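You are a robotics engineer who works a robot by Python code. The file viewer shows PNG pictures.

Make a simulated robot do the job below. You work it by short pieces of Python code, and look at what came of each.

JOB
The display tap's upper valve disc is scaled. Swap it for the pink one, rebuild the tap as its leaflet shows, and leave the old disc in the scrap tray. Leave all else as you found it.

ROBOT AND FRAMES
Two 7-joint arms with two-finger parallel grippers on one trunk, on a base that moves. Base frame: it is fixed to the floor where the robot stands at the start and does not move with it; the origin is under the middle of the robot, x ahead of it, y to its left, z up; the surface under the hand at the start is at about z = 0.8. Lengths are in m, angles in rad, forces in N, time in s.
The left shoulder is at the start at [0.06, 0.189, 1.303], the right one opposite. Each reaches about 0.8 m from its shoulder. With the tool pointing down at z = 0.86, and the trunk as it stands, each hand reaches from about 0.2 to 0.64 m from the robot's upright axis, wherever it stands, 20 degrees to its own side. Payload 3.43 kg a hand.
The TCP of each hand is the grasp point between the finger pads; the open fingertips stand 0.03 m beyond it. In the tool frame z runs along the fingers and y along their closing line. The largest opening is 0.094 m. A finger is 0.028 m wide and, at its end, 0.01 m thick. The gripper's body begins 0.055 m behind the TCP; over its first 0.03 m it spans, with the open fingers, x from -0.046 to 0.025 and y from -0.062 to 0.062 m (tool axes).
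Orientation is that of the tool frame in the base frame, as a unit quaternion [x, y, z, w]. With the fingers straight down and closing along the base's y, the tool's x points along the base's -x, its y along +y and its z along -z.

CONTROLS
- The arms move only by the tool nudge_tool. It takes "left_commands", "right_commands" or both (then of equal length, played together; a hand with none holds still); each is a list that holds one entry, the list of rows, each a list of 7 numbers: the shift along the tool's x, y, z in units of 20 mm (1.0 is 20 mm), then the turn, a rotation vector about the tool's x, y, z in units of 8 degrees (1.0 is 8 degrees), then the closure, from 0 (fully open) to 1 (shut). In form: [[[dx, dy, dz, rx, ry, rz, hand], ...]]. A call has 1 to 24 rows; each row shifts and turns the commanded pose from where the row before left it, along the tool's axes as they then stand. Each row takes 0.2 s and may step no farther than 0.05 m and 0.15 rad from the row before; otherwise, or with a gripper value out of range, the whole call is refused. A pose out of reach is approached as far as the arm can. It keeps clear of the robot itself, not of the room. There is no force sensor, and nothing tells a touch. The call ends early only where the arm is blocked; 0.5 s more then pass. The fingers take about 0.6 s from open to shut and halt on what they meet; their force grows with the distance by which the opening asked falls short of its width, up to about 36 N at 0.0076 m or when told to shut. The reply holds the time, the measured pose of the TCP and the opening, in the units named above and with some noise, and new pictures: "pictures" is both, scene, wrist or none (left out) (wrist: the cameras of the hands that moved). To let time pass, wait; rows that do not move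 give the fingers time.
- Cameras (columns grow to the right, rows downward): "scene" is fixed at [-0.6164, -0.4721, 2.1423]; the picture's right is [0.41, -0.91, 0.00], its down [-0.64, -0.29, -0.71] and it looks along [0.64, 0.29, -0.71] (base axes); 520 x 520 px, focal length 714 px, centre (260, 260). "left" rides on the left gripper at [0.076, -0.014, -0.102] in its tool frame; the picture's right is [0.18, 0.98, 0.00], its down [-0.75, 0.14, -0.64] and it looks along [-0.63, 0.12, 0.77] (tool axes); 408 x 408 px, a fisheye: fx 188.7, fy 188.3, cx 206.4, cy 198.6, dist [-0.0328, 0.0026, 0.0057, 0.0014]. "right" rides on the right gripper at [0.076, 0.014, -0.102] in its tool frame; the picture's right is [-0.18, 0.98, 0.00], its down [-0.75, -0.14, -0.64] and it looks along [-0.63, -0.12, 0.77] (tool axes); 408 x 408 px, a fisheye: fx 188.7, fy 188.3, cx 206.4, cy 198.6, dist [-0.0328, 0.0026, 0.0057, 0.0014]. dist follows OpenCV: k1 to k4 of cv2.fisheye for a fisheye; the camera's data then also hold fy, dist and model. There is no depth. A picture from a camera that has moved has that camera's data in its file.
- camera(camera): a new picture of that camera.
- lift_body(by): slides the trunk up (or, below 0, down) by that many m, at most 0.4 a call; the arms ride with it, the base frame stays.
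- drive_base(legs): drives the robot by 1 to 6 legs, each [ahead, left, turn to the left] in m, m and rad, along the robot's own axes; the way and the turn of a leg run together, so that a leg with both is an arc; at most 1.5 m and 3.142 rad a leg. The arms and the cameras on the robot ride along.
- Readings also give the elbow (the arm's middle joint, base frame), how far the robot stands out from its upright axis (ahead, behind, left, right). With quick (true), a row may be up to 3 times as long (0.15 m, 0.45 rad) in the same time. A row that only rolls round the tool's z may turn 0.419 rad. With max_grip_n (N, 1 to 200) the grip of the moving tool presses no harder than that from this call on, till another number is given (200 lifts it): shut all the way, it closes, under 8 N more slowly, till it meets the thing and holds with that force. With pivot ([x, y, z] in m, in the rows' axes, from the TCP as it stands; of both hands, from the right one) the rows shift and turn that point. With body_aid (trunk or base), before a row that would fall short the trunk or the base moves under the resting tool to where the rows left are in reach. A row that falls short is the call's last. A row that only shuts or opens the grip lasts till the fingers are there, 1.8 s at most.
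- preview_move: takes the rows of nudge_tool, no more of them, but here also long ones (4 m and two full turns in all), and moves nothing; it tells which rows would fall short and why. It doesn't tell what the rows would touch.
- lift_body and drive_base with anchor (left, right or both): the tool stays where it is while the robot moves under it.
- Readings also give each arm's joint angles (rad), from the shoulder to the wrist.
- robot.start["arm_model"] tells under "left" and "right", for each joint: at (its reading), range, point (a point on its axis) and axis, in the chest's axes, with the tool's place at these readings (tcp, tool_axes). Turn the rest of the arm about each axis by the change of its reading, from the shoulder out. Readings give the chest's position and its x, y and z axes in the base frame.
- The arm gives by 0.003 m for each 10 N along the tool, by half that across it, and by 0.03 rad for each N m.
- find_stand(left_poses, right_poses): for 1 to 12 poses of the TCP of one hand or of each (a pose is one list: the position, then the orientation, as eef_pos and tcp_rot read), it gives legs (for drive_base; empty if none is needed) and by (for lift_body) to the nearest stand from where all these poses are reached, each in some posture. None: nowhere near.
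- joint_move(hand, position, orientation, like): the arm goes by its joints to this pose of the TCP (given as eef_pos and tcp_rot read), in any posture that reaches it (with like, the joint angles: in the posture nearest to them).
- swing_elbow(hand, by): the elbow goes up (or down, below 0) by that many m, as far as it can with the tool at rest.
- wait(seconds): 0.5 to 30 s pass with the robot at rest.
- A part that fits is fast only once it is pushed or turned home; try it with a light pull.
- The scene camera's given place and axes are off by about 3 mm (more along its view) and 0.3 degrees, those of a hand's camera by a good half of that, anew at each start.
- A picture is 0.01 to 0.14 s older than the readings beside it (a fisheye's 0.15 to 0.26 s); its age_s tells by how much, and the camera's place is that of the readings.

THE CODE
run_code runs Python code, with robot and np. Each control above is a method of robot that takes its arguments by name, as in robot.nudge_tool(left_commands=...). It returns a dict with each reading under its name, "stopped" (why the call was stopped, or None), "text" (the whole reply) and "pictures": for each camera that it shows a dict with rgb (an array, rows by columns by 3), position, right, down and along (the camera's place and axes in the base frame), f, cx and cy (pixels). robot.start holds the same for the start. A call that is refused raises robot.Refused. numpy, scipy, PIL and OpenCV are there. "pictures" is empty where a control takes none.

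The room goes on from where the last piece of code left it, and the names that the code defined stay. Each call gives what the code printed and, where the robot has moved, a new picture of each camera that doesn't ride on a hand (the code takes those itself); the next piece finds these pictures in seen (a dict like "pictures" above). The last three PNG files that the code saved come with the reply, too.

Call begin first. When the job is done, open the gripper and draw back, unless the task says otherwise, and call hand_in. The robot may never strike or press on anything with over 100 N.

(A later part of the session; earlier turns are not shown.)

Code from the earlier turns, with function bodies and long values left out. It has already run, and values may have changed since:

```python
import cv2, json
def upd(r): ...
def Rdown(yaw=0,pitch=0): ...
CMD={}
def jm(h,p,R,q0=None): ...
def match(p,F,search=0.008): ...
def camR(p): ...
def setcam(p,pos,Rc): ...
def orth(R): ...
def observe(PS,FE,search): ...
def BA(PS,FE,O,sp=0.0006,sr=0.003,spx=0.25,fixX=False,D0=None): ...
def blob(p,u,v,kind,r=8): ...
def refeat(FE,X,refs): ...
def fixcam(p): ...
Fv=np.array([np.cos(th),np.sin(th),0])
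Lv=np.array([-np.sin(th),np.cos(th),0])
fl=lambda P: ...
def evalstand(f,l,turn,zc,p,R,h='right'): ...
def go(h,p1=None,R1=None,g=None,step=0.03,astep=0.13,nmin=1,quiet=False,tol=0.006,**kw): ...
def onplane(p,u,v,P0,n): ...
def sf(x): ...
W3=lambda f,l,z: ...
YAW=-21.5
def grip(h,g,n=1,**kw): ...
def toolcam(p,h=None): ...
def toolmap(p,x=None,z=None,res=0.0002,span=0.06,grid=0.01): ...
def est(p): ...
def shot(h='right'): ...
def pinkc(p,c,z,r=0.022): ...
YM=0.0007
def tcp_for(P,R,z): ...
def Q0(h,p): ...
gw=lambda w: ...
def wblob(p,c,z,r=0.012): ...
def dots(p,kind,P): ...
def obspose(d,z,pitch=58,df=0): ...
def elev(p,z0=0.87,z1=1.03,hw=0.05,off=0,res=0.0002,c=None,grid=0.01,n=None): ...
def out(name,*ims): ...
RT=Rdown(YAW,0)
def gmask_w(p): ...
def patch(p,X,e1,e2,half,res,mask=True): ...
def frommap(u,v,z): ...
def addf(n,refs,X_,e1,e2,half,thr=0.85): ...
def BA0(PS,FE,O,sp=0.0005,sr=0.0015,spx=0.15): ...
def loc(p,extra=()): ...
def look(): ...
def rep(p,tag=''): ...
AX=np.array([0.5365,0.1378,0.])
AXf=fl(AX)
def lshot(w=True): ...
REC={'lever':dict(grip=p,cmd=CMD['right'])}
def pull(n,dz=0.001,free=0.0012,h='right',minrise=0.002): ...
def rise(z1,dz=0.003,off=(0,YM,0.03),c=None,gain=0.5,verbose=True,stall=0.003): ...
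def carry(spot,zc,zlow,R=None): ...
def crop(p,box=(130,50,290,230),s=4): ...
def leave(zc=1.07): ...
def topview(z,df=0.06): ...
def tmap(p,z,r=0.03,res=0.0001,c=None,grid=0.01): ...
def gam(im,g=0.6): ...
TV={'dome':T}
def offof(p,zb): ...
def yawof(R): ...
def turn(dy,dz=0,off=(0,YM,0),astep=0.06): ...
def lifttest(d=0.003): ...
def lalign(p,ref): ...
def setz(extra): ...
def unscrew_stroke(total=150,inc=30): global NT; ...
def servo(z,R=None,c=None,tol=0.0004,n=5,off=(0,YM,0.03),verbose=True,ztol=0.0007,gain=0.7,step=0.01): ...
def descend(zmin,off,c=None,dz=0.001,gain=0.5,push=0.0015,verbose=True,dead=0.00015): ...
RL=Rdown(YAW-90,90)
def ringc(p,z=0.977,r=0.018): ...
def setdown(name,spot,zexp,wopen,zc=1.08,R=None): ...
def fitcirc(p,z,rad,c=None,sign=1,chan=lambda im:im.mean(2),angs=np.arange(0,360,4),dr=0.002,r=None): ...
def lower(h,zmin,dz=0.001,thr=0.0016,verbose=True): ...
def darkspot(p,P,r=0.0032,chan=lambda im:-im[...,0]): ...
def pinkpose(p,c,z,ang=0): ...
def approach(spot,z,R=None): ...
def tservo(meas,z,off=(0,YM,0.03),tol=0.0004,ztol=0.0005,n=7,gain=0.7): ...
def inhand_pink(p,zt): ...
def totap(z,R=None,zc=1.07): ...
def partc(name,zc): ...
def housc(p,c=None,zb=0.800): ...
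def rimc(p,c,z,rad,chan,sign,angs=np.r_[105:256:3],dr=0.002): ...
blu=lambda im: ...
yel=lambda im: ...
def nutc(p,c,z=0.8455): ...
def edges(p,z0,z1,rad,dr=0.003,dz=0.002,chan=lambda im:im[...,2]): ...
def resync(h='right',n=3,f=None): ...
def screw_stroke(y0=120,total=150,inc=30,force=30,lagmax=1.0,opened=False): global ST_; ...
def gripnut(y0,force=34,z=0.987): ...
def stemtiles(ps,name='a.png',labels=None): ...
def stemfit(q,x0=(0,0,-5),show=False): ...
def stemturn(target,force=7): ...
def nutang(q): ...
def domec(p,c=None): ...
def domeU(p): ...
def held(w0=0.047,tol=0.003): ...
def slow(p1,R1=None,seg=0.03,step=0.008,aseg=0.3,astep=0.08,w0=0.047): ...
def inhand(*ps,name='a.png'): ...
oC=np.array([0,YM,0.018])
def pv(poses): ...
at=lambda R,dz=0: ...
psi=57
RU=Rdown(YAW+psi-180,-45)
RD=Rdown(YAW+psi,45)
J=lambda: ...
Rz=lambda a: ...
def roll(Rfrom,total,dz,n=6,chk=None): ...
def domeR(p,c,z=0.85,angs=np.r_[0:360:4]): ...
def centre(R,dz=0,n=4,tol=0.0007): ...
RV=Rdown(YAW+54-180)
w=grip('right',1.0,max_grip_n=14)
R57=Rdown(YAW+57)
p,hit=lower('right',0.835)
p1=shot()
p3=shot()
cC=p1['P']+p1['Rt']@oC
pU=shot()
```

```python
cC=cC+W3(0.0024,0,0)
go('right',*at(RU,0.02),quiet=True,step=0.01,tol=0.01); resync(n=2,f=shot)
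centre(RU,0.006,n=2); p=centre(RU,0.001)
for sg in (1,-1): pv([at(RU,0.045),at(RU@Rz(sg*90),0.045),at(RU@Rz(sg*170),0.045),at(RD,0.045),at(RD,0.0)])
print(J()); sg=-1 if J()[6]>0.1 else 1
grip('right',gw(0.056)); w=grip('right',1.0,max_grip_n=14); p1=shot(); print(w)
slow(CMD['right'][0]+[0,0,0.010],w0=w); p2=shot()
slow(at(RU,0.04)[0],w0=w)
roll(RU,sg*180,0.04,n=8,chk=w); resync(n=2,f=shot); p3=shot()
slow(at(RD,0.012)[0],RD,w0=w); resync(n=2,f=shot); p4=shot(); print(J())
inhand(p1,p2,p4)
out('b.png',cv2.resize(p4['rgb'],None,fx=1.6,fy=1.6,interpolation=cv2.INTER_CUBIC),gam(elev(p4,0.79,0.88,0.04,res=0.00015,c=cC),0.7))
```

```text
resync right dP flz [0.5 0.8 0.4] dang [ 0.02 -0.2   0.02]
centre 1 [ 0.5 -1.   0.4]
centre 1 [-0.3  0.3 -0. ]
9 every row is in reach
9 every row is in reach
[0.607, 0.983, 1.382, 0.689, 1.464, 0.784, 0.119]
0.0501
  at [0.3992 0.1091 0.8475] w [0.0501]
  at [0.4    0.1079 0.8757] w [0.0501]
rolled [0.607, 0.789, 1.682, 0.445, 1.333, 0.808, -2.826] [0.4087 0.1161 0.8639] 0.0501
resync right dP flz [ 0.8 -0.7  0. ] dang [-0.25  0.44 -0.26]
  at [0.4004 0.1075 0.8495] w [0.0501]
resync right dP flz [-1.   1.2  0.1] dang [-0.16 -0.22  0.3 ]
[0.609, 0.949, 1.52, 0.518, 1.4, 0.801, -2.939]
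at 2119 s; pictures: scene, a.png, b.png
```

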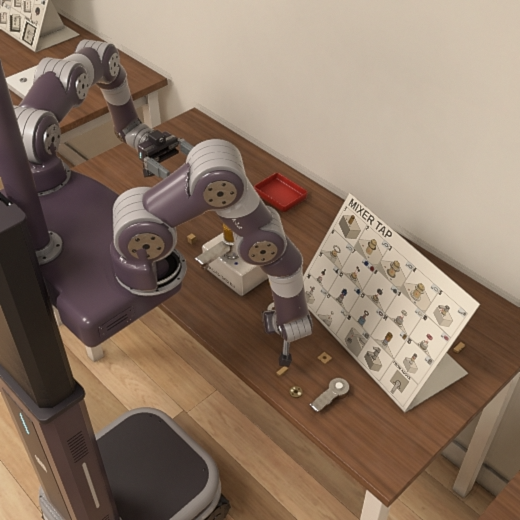

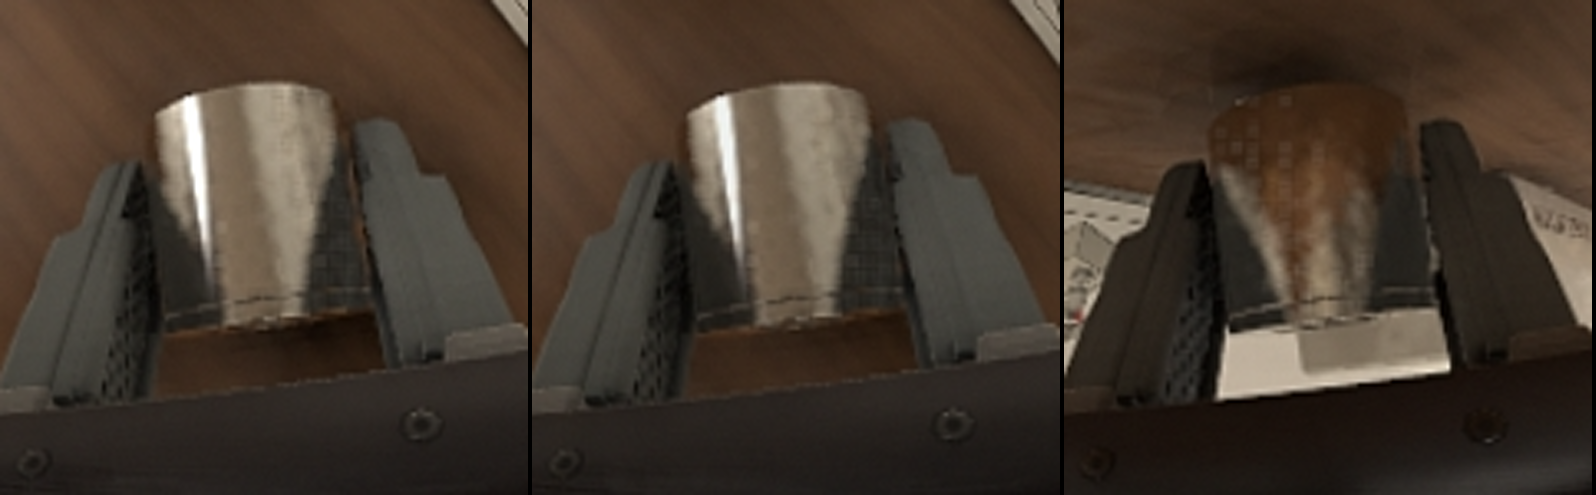

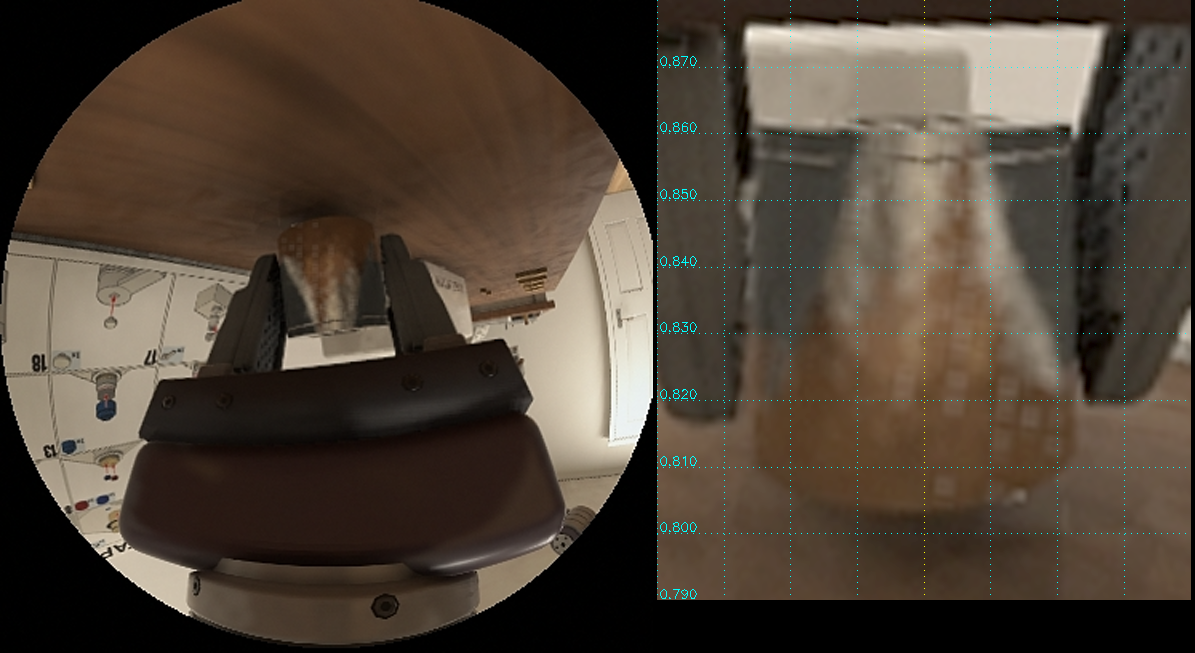

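```python
slow(CMD['right'][0]-[0,0,0.006],w0=w); resync(n=2,f=shot)
p,hit=lower('right',0.834); print(hit)
go('right',[*CMD['right'][0][:2],p['P'][2]-0.0003],quiet=True,tol=0.01); p1=shot()
print(grip('right',gw(0.056),max_grip_n=7)); upd(robot.wait(seconds=0.7)); print(grip('right',gw(0.075),max_grip_n=14)); p3=shot(); resync(n=2,f=shot)
cC=p1['P']+p1['Rt']@oC; cC[2]=0.825; print(fl(cC))
go('right',at(RD,0.09)[0],RD,quiet=True,step=0.012,tol=0.01); resync(n=2,f=shot)
roll(RD,180 if J()[6]<0 else -180,0.09); resync(n=2,f=shot); pU=shot()
go('right',*at(Rdown(YAW+psi-180,-12),0.09),astep=0.07,tol=0.012); print(J())
go('right',*at(Rdown(YAW-123),0.09),astep=0.03,tol=0.012); print(J())
go('right',*at(RT,0.09),tol=0.012); print(J()); resync(n=2,f=shot); p=shot()
cD=np.array([cC[0],cC[1],0.85]); cD=domec(p); print(fl(cD))
out('a.png',cv2.resize(p['rgb'],None,fx=1.6,fy=1.6,interpolation=cv2.INTER_CUBIC),gam(tmap(pU,0.85,0.035,0.00012,c=cD),0.7),gam(tmap(p,0.85,0.035,0.00012,c=cD),0.7))
```

```text
at [0.403  0.1089 0.8423] w [0.0501]
resync right dP flz [ 1.6  1.  -0.3] dang [-0.03 -0.03  0.02]
  cmd z 0.8415  z 0.8425 err [-0.  0.  1.] 0.0501
  cmd z 0.8405  z 0.8412 err [-1.6  0.3  0.8] 0.0501
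  cmd z 0.8395  z 0.8411 err [-0.8 -0.3  1.6] 0.0501
  cmd z 0.8385  z 0.8401 err [-1.7 -1.6  1.6] 0.0501
  cmd z 0.8375  z 0.8388 err [-0.1 -1.6  1.4] 0.0501
  cmd z 0.8365  z 0.8382 err [-0.4 -0.5  1.8] 0.0501
  cmd z 0.8355  z 0.8382 err [-0.4 -0.6  2.8] 0.0501
True
0.0562
0.0744
resync right dP flz [-1.5 -1.5  1.4] dang [-0.07  0.15 -0.05]
[0.4075 0.1197 0.825 ]
resync right dP flz [ 1.1  1.8 -2.2] dang [ 0.02 -0.41  0.13]
rolled [0.607, 0.848, 0.967, 1.419, 1.646, 0.784, -0.126] [0.4054 0.1192 0.9166] 0.0744
resync right dP flz [-0.9 -0.6  1.5] dang [-0.13  0.28 -0.25]
right at [ 0.419  -0.0387  0.9337] err [-0.5  0.9  1.1] ang [ 0.15 -0.37 -0.13] w 0.0744 j6 0.213
[0.225, 0.651, 0.929, 1.55, 1.89, 0.213, 0.045]
right at [ 0.4223 -0.0375  0.9336] err [-0.3 -0.1  0.6] ang [ 0.29 -0.15 -0.22] w 0.0744 j6 0.007
[0.084, 0.817, 0.627, 1.695, 1.862, 0.007, 0.215]
right at [ 0.4225 -0.0398  0.9355] err [-0.2 -1.2  2.5] ang [0.  0.  0.3] w 0.0744 j6 0.003
[0.093, 0.831, 0.599, 1.709, 0.703, 0.003, -0.792]
resync right dP flz [ 0.8 -0.7  0.5] dang [0.1  0.02 0.12]
[0.41   0.1208 0.85  ]
at 2155 s; pictures: scene, a.png
```

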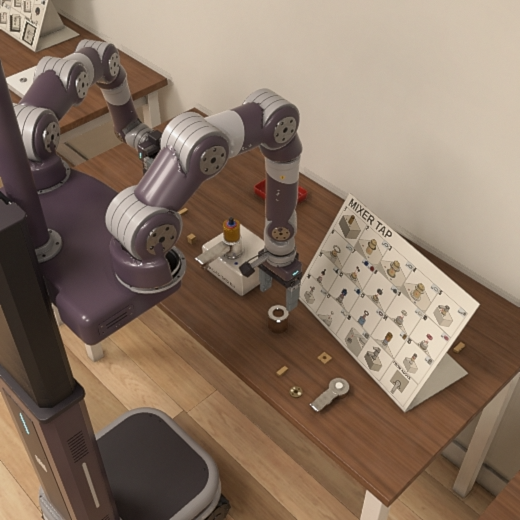

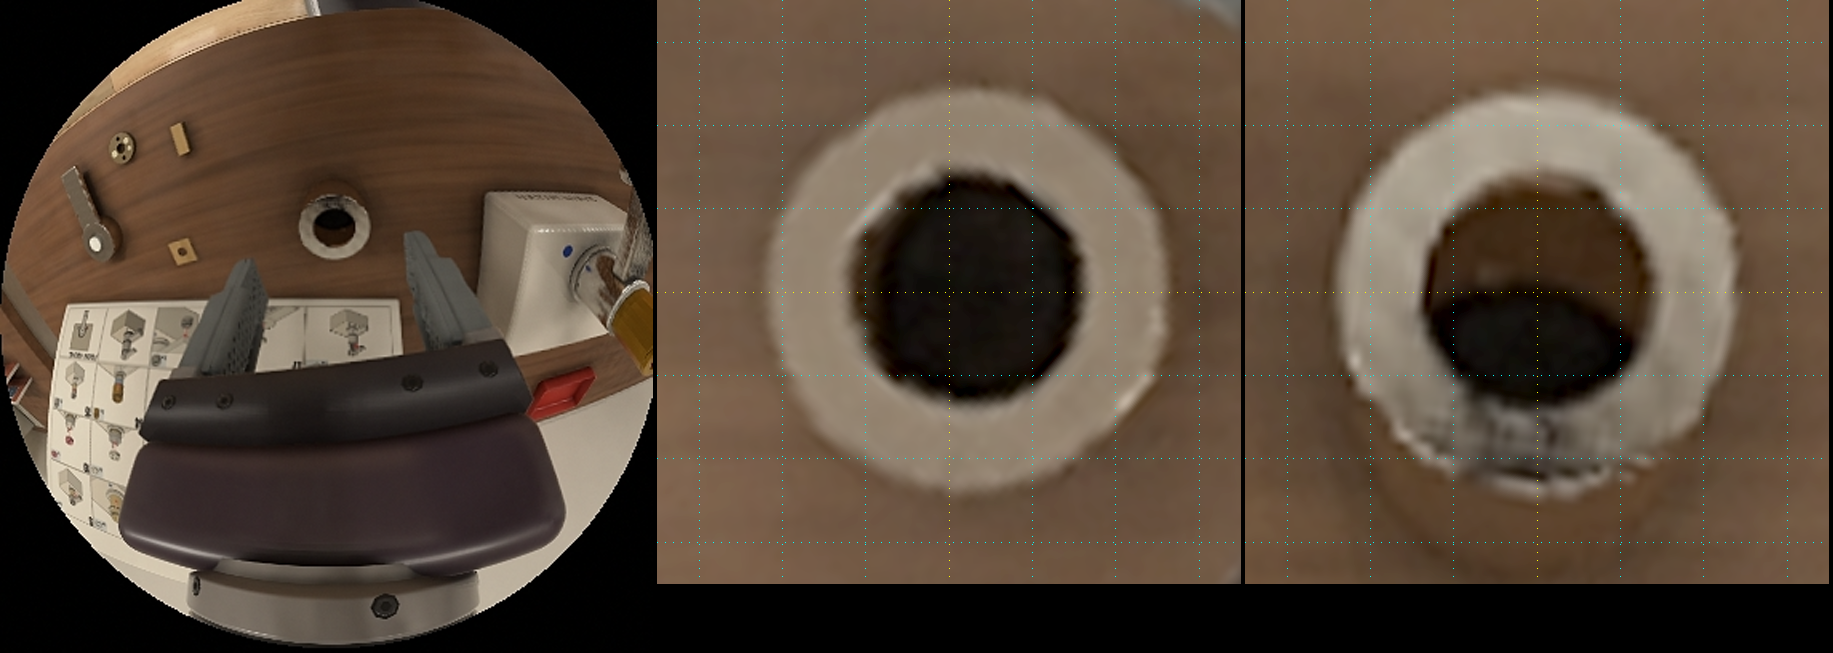

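```python
r=upd(robot.lift_body(by=0.08)); print(r['stopped'],r['chest position']); resync('left'); resync(n=2,f=shot)
P=tcp_for(cD,RT,1.0); jm('right',P,RT,[0.09,0.6,0.75,1.6,0,0.15,-0.09]); resync(n=2,f=shot)
go('right',tcp_for(cD,RT,0.90),RT,tol=0.01); resync(n=2,f=shot); p=shot(); cD=domec(p); print(fl(cD),J())
go('right',tcp_for(cD,RT,0.865),RT,quiet=True,step=0.01,tol=0.008); resync(n=2,f=shot); p=shot(); cD=domec(p); print(fl(cD))
go('right',tcp_for(cD,RT,0.844),RT,quiet=True,step=0.008,tol=0.008); resync(n=2,f=shot)
p=tservo(lambda q:cD,0.842,tol=0.0005,n=6); print(fl(domec(p)))
grip('right',gw(0.056)); w=grip('right',1.0,max_grip_n=14); p1=shot(); print(w,fl(p1['P']))
slow(CMD['right'][0]+[0,0,0.008],w0=w); p2=shot(); upd(robot.wait(seconds=2)); p3=shot(); print(held(w))
inhand(p1,p2,p3)
```

```text
None [0.1518, 0.2959, 1.3888]
resync left dP flz [ 0.2  1.7 79.5] dang [-0.02  0.04 -0.01]
resync right dP flz [ 0.7 -0.8 79.8] dang [0.05 0.   0.03]
right jm [ 0.4272 -0.0393  0.9991] err [ 1.7 -0.8 -0.9] [ 0.11 -0.02  0.18] [0.084, 0.803, 0.599, 1.717, 0.127, 0.023, -0.204] None
resync right dP flz [ 0.8  0.2 -0.7] dang [0.1  0.12 0.17]
right at [ 0.4235 -0.0384  0.9014] err [-2.   0.1  1.4] ang [0.02 0.11 0.41] w 0.0744 j6 -0.033
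resync right dP flz [-1.4 -0.3  0.9] dang [-0.09  0.1   0.17]
[0.4103 0.1208 0.85  ] [0.084, 1.103, 0.675, 1.396, 0.002, -0.033, -0.08]
resync right dP flz [-0.7 -0.1 -1.4] dang [-0.04  0.1   0.18]
[0.4087 0.1197 0.85  ]
resync right dP flz [1.9 1.1 0.2] dang [ 0.24 -0.16 -0.25]
tservo 5 z 0.8420 e flz [-0.16  0.52 -0.02] cmd-P [ 0.7 -0.9 -1. ]
[0.4087 0.1212 0.85  ]
0.0467 [0.4083 0.1182 0.841 ]
  at [0.4085 0.1194 0.8499] w [0.0464]
0.0464
at 2181 s; pictures: scene, a.png
```

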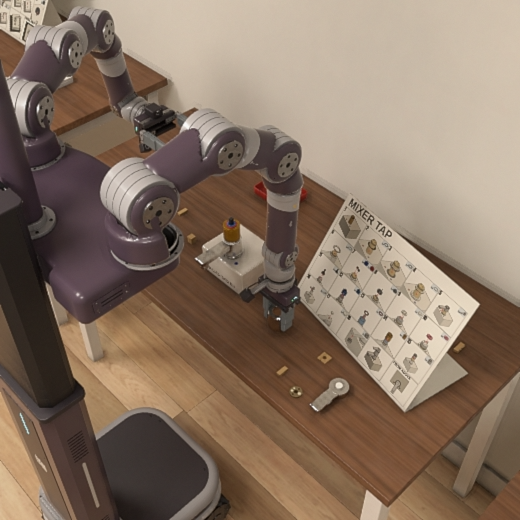

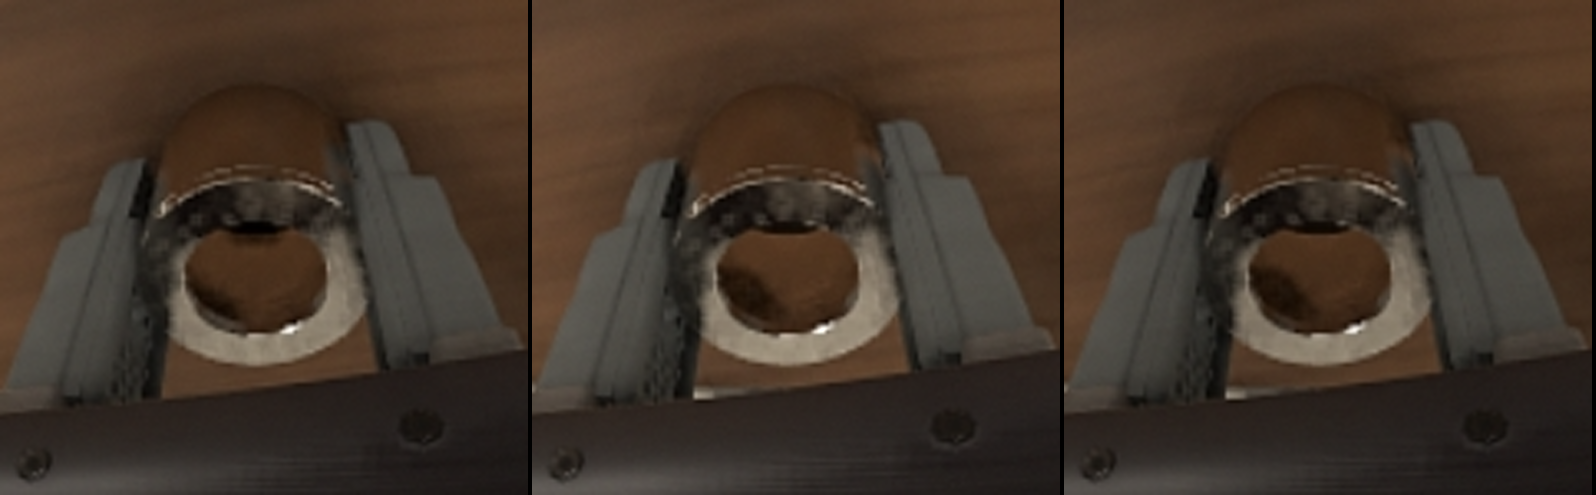

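```python
go('left',W3(AXf[0],AXf[1]+0.15,1.016),RL,tol=0.012); resync('left'); go('left',W3(AXf[0],AXf[1]+0.125,1.016),RL,tol=0.008); resync('left')
slow(tcp_for(cD,RT,1.054),seg=0.07,step=0.014,w0=w); resync(n=2,f=shot)
slow(tcp_for(AX,RT,1.054),seg=0.07,step=0.014,w0=w); resync(n=2)
p=servo(1.040,RT,step=0.006); p=servo(1.024,RT,step=0.006); OL=lshot()
print(edges(OL,0.985,1.025,0.024,dz=0.004).round(3)); print(edges(OL,0.945,0.970,0.0205,dz=0.004).round(3))
out('a.png',cv2.resize(p['rgb'][90:270,120:300],None,fx=4,fy=4,interpolation=cv2.INTER_CUBIC),gam(elev(OL,0.925,1.045,0.04,res=0.00015,n=Lv),0.8))
```

```text
left at [0.5924 0.2754 1.0179] err [ 0.9 -2.   1.9] ang [-0.05  0.07 -0.22] w 0.0934 j6 -1.663
resync left dP flz [ 0.7 -1.4  1.9] dang [-0.13  0.08 -0.09]
left at [0.5817 0.2539 1.0149] err [-0.6 -0.2 -1.1] ang [ 0.02  0.11 -0.06] w 0.0934 j6 -1.639
resync left dP flz [-0.4 -0.1 -0.8] dang [-0.1   0.07 -0.04]
  at [0.4067 0.1203 1.0585] w [0.0465, 0.0465, 0.0465]
resync right dP flz [-1.8  0.8  3.4] dang [-0.17 -0.   -0.03]
  at [0.4489 0.3237 1.0518] w [0.0465, 0.0465, 0.0465]
resync right dP flz [-0.3 -0.7 -2. ] dang [0.   0.12 0.03]
servo 4 z 1.0398 e flz [-0.    0.57 -0.24] cmd-tgt [-0.5  1.5  0. ] n 21 w 0.0465
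servo 4 z 1.0231 e flz [ 0.17 -1.08 -0.87] cmd-tgt [ 0.  -0.9 -0.6] n 21 w 0.0465
[[ 1.023 -0.147 49.316]
 [ 1.019  0.089 47.746]
 [ 1.015  0.476 47.503]
 [ 1.011  0.609 44.444]
 [ 1.007  0.879 48.184]
 [ 1.003  0.86  48.857]
 [ 0.999  0.399 50.127]
 [ 0.995  0.427 50.069]
 [ 0.991  0.862 49.012]
 [ 0.987  0.332 49.939]]
[[ 0.968 -0.644 42.142]
 [ 0.964 -0.646 41.452]
 [ 0.96  -0.609 41.991]
 [ 0.956 -0.675 41.401]
 [ 0.952 -0.69  41.917]
 [ 0.948 -0.677 41.597]]
at 2209 s; pictures: scene, a.png
```

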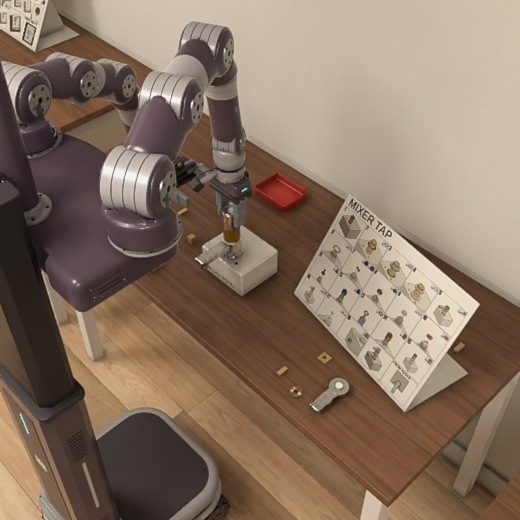

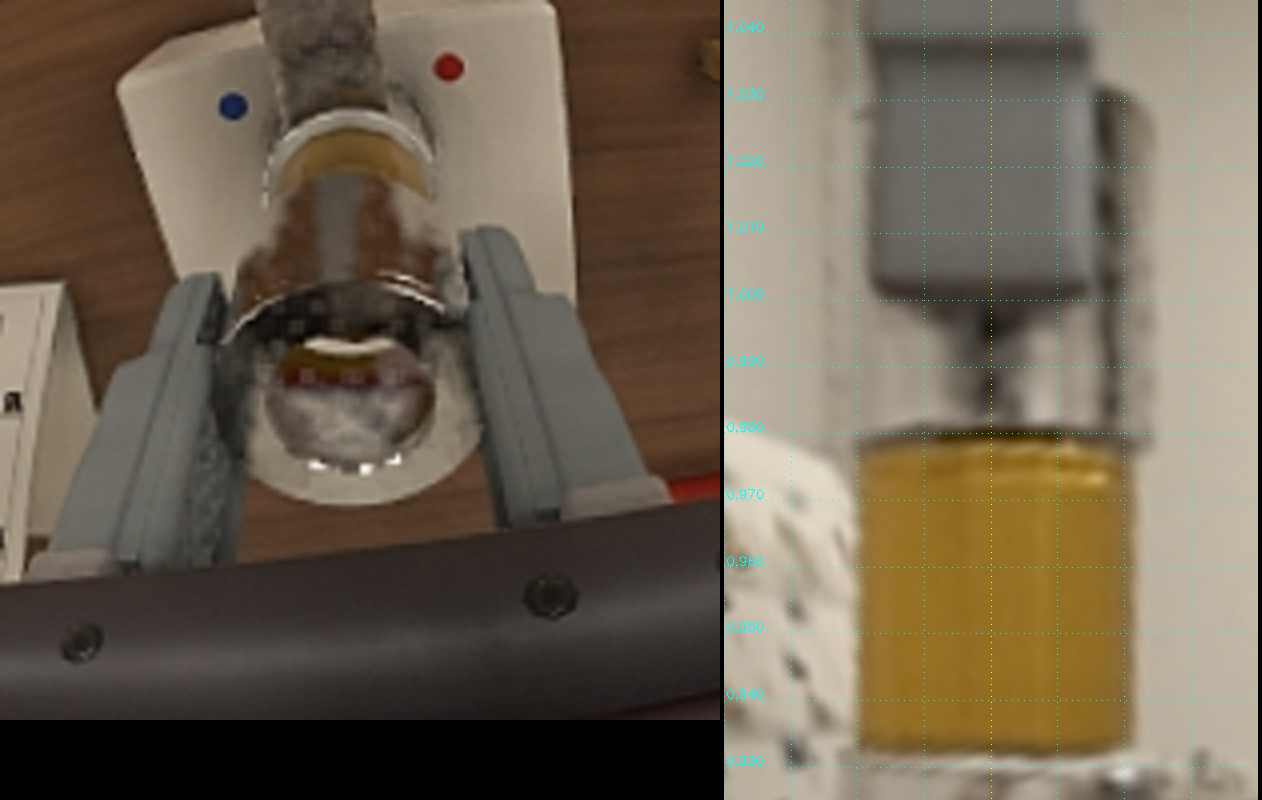

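```python
oD=(-0.0004,YM,0.041)
p=servo(1.0215,RT,off=oD,step=0.004,n=6)
q=CMD['right'][0].copy(); q[2]=p['P'][2]; CMD['right']=(q,CMD['right'][1])
p,hit=descend(1.010,oD,dz=0.001,push=0.002); print(hit,p['w'])
OL=lshot()
out('a.png',cv2.resize(p['rgb'][90:270,120:300],None,fx=4,fy=4,interpolation=cv2.INTER_CUBIC),gam(elev(OL,0.925,1.045,0.04,res=0.00015,n=Lv),0.8))
```

```text
servo 5 z 1.0221 e flz [-0.1   0.02  0.62] cmd-tgt [-0.5  1.3 -0.1] n 21 w 0.0465
  cmd 1.0211 z 1.0212 part-axis [-0.02 -0.1 ] lat err [-0.  -0.2] ang [ 0.07 -0.03 -0.27] 0.0465 21
  cmd 1.0201 z 1.0193 part-axis [0.55 0.5 ] lat err [0.5 0.5] ang [ 0.05 -0.09 -0.27] 0.0465 21
  cmd 1.0191 z 1.0180 part-axis [0.63 0.28] lat err [0.9 0.5] ang [ 0.02 -0.07 -0.27] 0.0465 21
  cmd 1.0181 z 1.0174 part-axis [-0.12  0.38] lat err [0.4 0.7] ang [ 0.06 -0.13 -0.26] 0.0465 21
  cmd 1.0171 z 1.0158 part-axis [ 0.79 -0.2 ] lat err [1.3 0.3] ang [ 0.05 -0.07 -0.26] 0.0465 21
  cmd 1.0161 z 1.0149 part-axis [-0.22 -0.08] lat err [0.7 0.3] ang [ 0.08 -0.07 -0.25] 0.0465 21
  cmd 1.0151 z 1.0139 part-axis [-0.12  0.19] lat err [0.5 0.6] ang [ 0.04 -0.27 -0.26] 0.0465 22
  cmd 1.0141 z 1.0130 part-axis [-0.15 -0.15] lat err [0.5 0.3] ang [ 0.07 -0.17 -0.25] 0.0465 22
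  cmd 1.0131 z 1.0124 part-axis [-0.25 -0.16] lat err [0.1 0.2] ang [ 0.14 -0.42 -0.25] 0.0465 22
  cmd 1.0121 z 1.0117 part-axis [-0.16  0.05] lat err [0.2 0.4] ang [ 0.07 -0.31 -0.28] 0.0465 22
  cmd 1.0111 z 1.0109 part-axis [-0.1   0.23] lat err [0.2 0.6] ang [ 0.03 -0.3  -0.28] 0.0465 22
  cmd 1.0101 z 1.0098 part-axis [-0.18  0.22] lat err [0.  0.7] ang [ 0.03 -0.3  -0.27] 0.0465 22
False 0.0465
at 2229 s; pictures: scene, a.png
```

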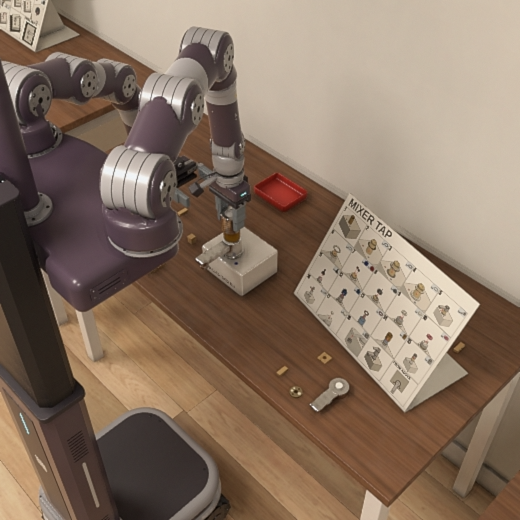

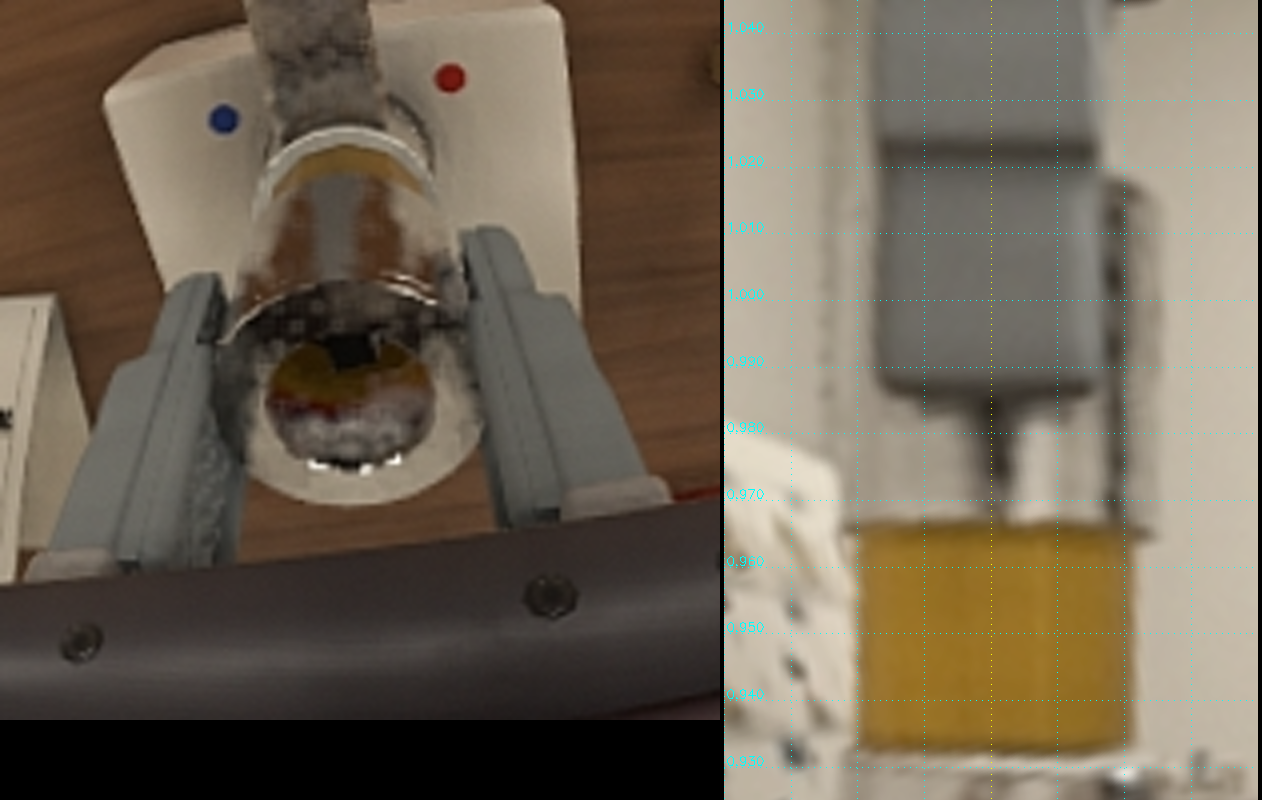

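```python
p,hit=descend(0.982,oD,dz=0.0025,push=0.002,gain=0.4); print(hit)
if not hit: p,hit=descend(0.968,oD,dz=0.001,push=0.0022,gain=0.3); print(hit,p['w'])
OL=lshot()
out('a.png',cv2.resize(p['rgb'][90:270,120:300],None,fx=4,fy=4,interpolation=cv2.INTER_CUBIC),gam(elev(OL,0.905,1.025,0.04,res=0.00015,n=Lv),0.8))
```

```text
cmd 1.0076 z 1.0070 part-axis [-0.11  0.3 ] lat err [0.  0.9] ang [ 0.01 -0.29 -0.27] 0.0465 23
  cmd 1.0051 z 1.0054 part-axis [-0.11  0.25] lat err [0. 1.] ang [ 0.03 -0.27 -0.27] 0.0465 23
  cmd 1.0026 z 1.0026 part-axis [-0.11  0.24] lat err [-0.   1.1] ang [ 0.03 -0.27 -0.27] 0.0465 22
  cmd 1.0001 z 0.9999 part-axis [-0.05  0.28] lat err [0.  1.2] ang [ 0.03 -0.23 -0.27] 0.0465 22
  cmd 0.9976 z 0.9973 part-axis [-0.11 -0.2 ] lat err [-0.1  0.8] ang [ 0.12 -0.25 -0.23] 0.0465 21
  cmd 0.9951 z 0.9942 part-axis [-0.12 -0.13] lat err [0.  0.8] ang [ 0.03 -0.03 -0.28] 0.0465 22
  cmd 0.9926 z 0.9913 part-axis [-0.15  0.25] lat err [-0.2  1.1] ang [ 0.06 -0.17 -0.26] 0.0465 20
  cmd 0.9901 z 0.9895 part-axis [-0.14 -0.16] lat err [-0.2  0.8] ang [ 0.05 -0.11 -0.26] 0.0465 20
  cmd 0.9876 z 0.9861 part-axis [-0.04 -0.41] lat err [-0.1  0.5] ang [ 0.08 -0.12 -0.24] 0.0465 20
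  cmd 0.9851 z 0.9839 part-axis [-0.2   0.23] lat err [-0.3  1. ] ang [ 0.02 -0.09 -0.29] 0.0465 20
  cmd 0.9826 z 0.9815 part-axis [-0.07  0.01] lat err [-0.2  0.9] ang [ 0.02 -0.03 -0.28] 0.0465 20
False
  cmd 0.9816 z 0.9806 part-axis [0.22 0.19] lat err [0.1 1. ] ang [ 0.04 -0.08 -0.27] 0.0465 20
  cmd 0.9806 z 0.9798 part-axis [0.11 0.63] lat err [-0.   1.5] ang [ 0.05 -0.11 -0.25] 0.0465 20
  cmd 0.9796 z 0.9788 part-axis [-0.09  0.16] lat err [-0.1  1.2] ang [ 0.06 -0.06 -0.26] 0.0465 20
  cmd 0.9786 z 0.9788 part-axis [-0.09  0.16] lat err [-0.2  1.3] ang [ 0.06 -0.06 -0.26] 0.0465 20
  cmd 0.9776 z 0.9781 part-axis [ 0.6  -0.06] lat err [0.5 1.1] ang [ 0.03 -0.06 -0.28] 0.0465 20
  cmd 0.9766 z 0.9781 part-axis [ 0.63 -0.07] lat err [0.7 1.1] ang [ 0.02 -0.1  -0.29] 0.0465 20
  cmd 0.9756 z 0.9781 part-axis [ 0.65 -0.07] lat err [0.9 1.1] ang [ 0.02 -0.12 -0.3 ] 0.0465 20
True 0.0465
at 2248 s; pictures: scene, a.png
```

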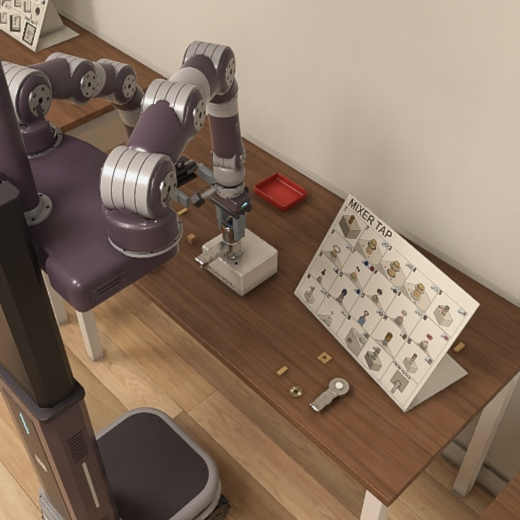

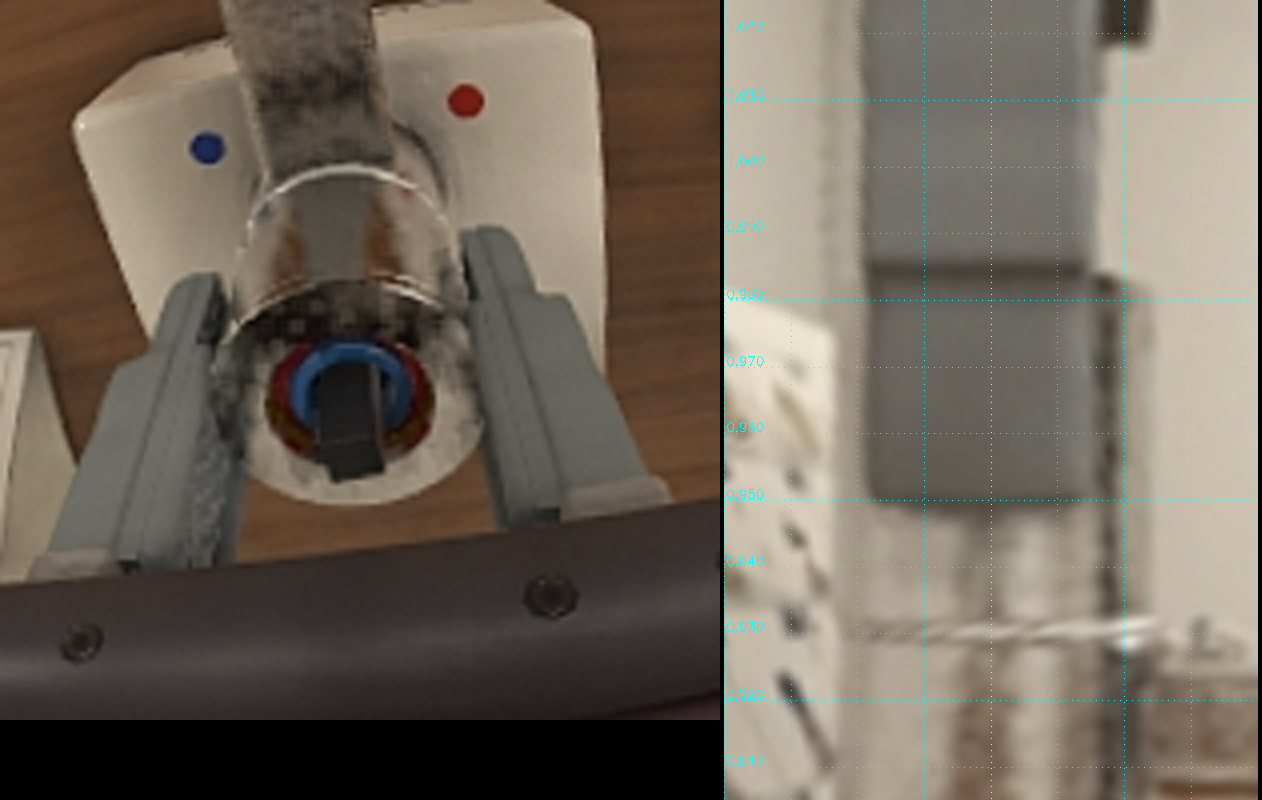

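```python
go('right',CMD['right'][0]-[0,0,0.0015],quiet=True,tol=0.02); p=look(); rep(p)
go('right',[*CMD['right'][0][:2],p['P'][2]-0.0005],quiet=True,tol=0.02)
grip('right',gw(0.066)); resync(n=2)
go('right',tcp_for(AX,RT,1.04),RT,quiet=True,step=0.012,tol=0.008); resync(n=2)
pt=topview(1.0334); OL=lshot()
out('a.png',gam(tmap(TV['dome'],0.982,0.032,0.00012),0.7),gam(tmap(pt,0.982,0.032,0.00012),0.7),gam(elev(OL,0.915,1.005,0.035,res=0.00015,n=Lv),0.8))
for k in ('grip','held','down','rel'): print(k,fl(REC['lever'][k]['P']).round(4),REC['lever'][k]['w'],yawof(REC['lever'][k]['Rt'])-YAW)
```

```text
z 0.9780 err flz [0.8 1.1 3.9] tip-axis [ 0.2 -0.1] ang [ 0.03 -0.22 -0.32] w 0.0465 n 20
resync right dP flz [-0.9  0.4 -1.2] dang [ 0.02 -0.14  0.18]
resync right dP flz [ 0.5  0.9 -0.7] dang [-0.02 -0.2  -0.34]
grip [0.4491 0.3244 1.0172] 0.0434 -0.04286891053222419
held [0.4489 0.3239 1.0506] 0.0434 -0.03526318608451362
down [ 0.3745 -0.1099  0.8352] 0.0434 -0.05251095057024813
rel [ 0.3746 -0.1096  0.8326] 0.0623 0.014880119190017638
at 2256 s; pictures: scene, a.png
```

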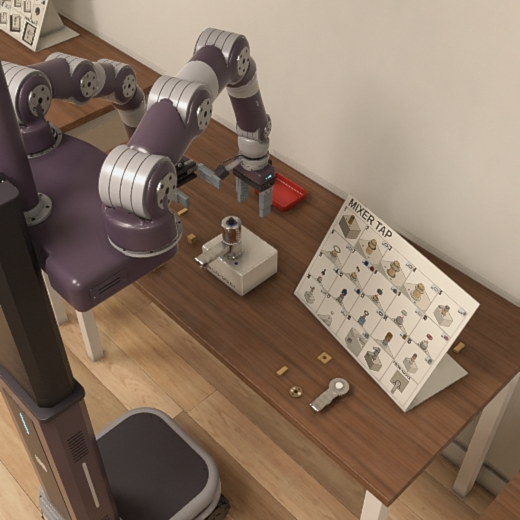

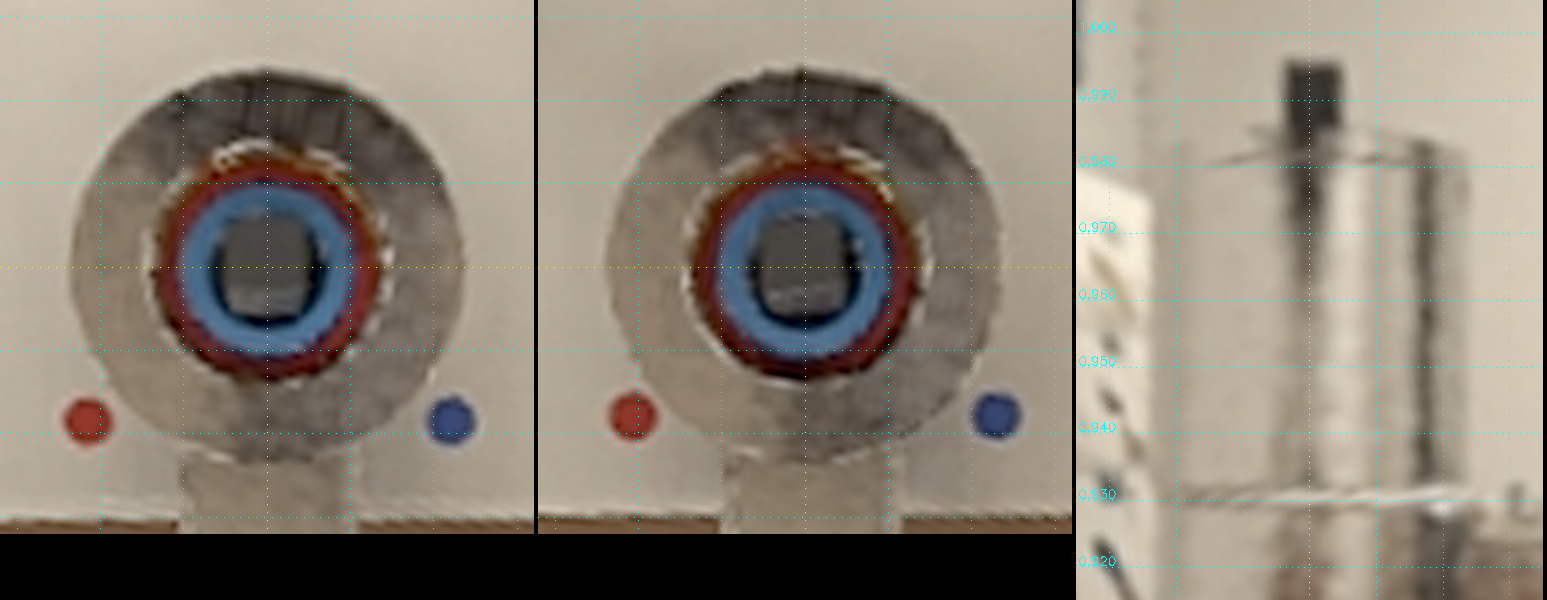

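```python
grip('right',gw(0.064))
go('right',W3(AXf[0]+0.02,AXf[1]-0.0147,1.07),RT,quiet=True,tol=0.01)
go('right',W3(0.40,0.17,1.06),RT,quiet=True,tol=0.01); resync(n=2,f=shot)
cL=partc('lever',0.823)
go('right',tcp_for(cL,RT,0.95),RT,quiet=True,tol=0.012); resync(n=2,f=shot)
go('right',tcp_for(cL,RT,0.875),RT,quiet=True,step=0.015,tol=0.01); resync(n=2,f=shot); p=shot()
capc=lambda q,z=0.823,c=None: wblob(q,cL if c is None else c,z)[0]
print('cap now',fl(capc(p)),'at set-down',fl(capc(REC['lever']['down'])),'released',fl(capc(REC['lever']['rel'])))
g=REC['lever']['grip']; print('cap on tap at first grip, from AX',fl(capc(g,1.006,AX)-AX), 'in tool',g['Rt'].T@(capc(g,1.006,AX)-g['P']))
out('a.png',gam(tmap(g,1.003,0.06,0.0002,c=AX-0.03*Fv),0.8),gam(tmap(p,0.82,0.06,0.0002,c=cL-0.03*Fv),0.8))
```

```text
resync right dP flz [ 1.9 -2.8  1.9] dang [0.01 0.33 0.16]
resync right dP flz [-1.8 -0.3 -2.2] dang [ 0.12 -0.1   0.07]
resync right dP flz [ 1.3  2.1 -1.4] dang [ 0.1  -0.11  0.04]
cap now [ 0.3739 -0.1085  0.823 ] at set-down [ 0.374 -0.109  0.823] released [ 0.3728 -0.1088  0.823 ]
cap on tap at first grip, from AX [-0.0008  0.0006  1.006 ] in tool [0.0013 0.001  0.0112]
at 2267 s; pictures: scene, a.png
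```

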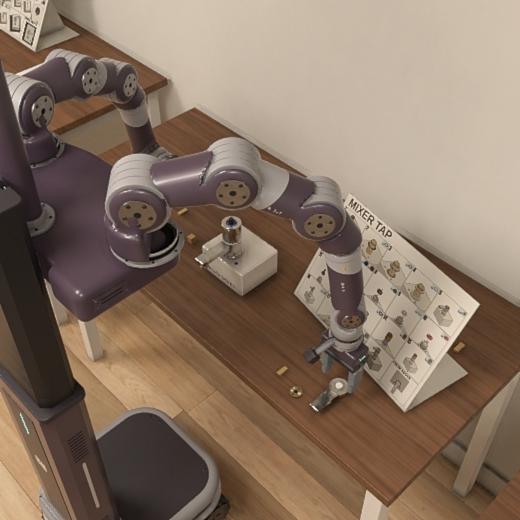

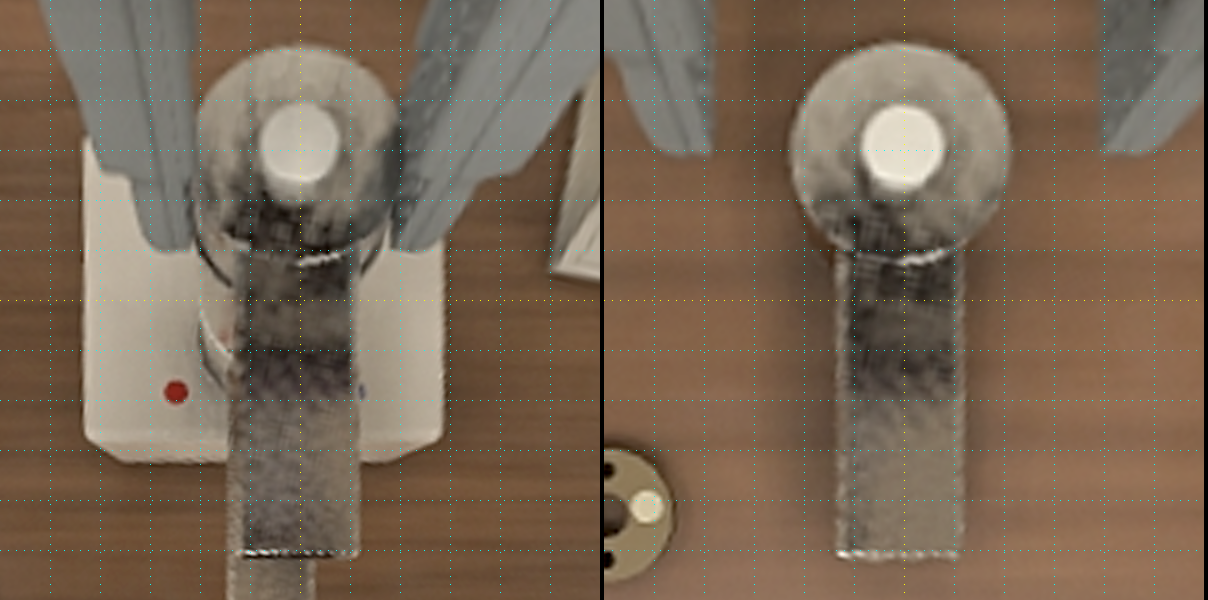

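```python
cL=capc(p)
go('right',tcp_for(cL,RT,0.848),RT,quiet=True,step=0.01,tol=0.008); resync(n=2,f=shot)
go('right',tcp_for(cL,RT,0.838),RT,quiet=True,step=0.006,tol=0.008); resync(n=2,f=shot)
p=tservo(capc,0.8345,off=(0.0008,YM,0.0115),tol=0.0004,n=7)
grip('right',gw(0.052)); w=grip('right',1.0,max_grip_n=14); print(w); w=grip('right',1.0,n=4,max_grip_n=200); p1=shot(); print(w,fl(p1['P']))
zL=p1['P'][2]-0.800
slow(CMD['right'][0]+[0,0,0.010],w0=w); p2=shot(); upd(robot.wait(seconds=1.5)); p3=shot()
def leverin(q):
    c=q['P']+q['Rt']@np.array([0,YM,zL-0.023]); return (q['Rt'].T@(wblob(q,c,c[2])[0]-q['P'])*1000).round(2)
print(leverin(p1),leverin(p2),leverin(p3))
out('a.png',*[cv2.resize(q['rgb'][60:260,130:290],None,fx=3.3,fy=3.3,interpolation=cv2.INTER_CUBIC) for q in (REC['lever']['held'],p1,p3)])
```

```text
resync right dP flz [-1.6 -1.   1.5] dang [ 0.12 -0.13 -0.01]
resync right dP flz [ 2.3  1.5 -0.5] dang [-0.28  0.24 -0.04]
tservo 6 z 0.8344 e flz [-0.14  0.06 -0.1 ] cmd-P [-0.4  0.5 -0.2]
0.0436
0.0431 [ 0.3753 -0.1101  0.8337]
  at [ 0.3748 -0.1111  0.844 ] w [0.0431]
[ 1.78  0.76 10.69] [ 1.8   0.77 10.69] [ 1.81  0.77 10.69]
at 2284 s; pictures: scene, a.png
```

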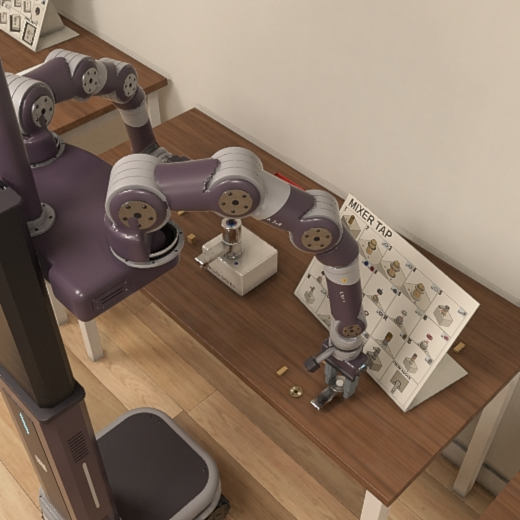

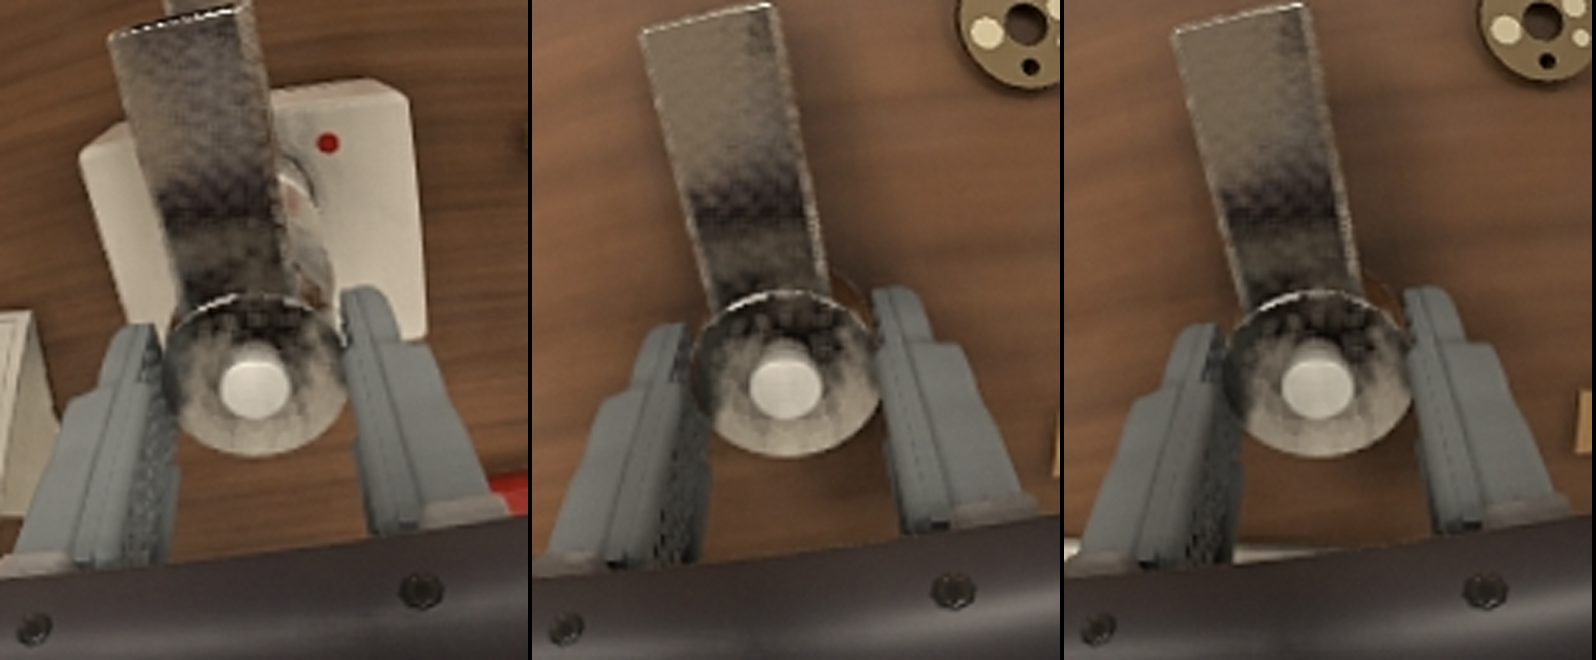

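```python
slow(CMD['right'][0]+[0,0,0.035],w0=w)
slow(W3(0.40,0.13,0.88),seg=0.07,step=0.014,w0=w); resync(n=2,f=shot); print(leverin(shot()))
slow(W3(0.41,0.16,1.05),seg=0.07,step=0.014,w0=w); resync(n=2,f=shot); print(leverin(shot()))
RLv=Rdown(YAW+2.3); oL=(0.0010,YM,zL)
slow(tcp_for(AX,RLv,1.048),RLv,seg=0.07,step=0.014,w0=w); resync(n=2)
p=servo(1.0345,RLv,off=oL,step=0.006,n=6); OL=lshot(); print(leverin(p))
print(edges(OL,0.986,0.994,0.0045,dr=0.002,dz=0.002).round(3))
out('a.png',cv2.resize(p['rgb'][60:270,120:300],None,fx=3.5,fy=3.5,interpolation=cv2.INTER_CUBIC),gam(elev(OL,0.965,1.035,0.045,res=0.0001,n=Lv),0.8))
```

```text
at [ 0.3744 -0.1103  0.8789] w [0.0431, 0.0431]
  at [0.4003 0.1287 0.8804] w [0.0431, 0.0431, 0.0431, 0.0431]
resync right dP flz [ 0.1 -1.6  1.2] dang [-0.08  0.16 -0.01]
[-10.12  -0.43  10.62]
  at [0.4092 0.1597 1.0511] w [0.0431, 0.0431, 0.0431]
resync right dP flz [-0.4 -0.1  0.2] dang [ 0.11 -0.06  0.02]
[ 2.1   0.89 10.7 ]
  at [0.4463 0.322  1.0481] w [0.0431, 0.0431, 0.0431]
resync right dP flz [-0.7 -2.3 -0.3] dang [ 0.12 -0.36  0.03]
servo 2 z 1.0352 e flz [ 0.22 -0.23  0.69] cmd-tgt [ 0.5 -1.6 -0.8] n 20 w 0.0431
[ 2.17  0.75 10.7 ]
[[ 0.993 -1.256  8.615]
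 [ 0.991 -1.089  8.651]
 [ 0.989 -1.059  8.616]
 [ 0.987 -1.183  8.691]]
at 2310 s; pictures: scene, a.png
```

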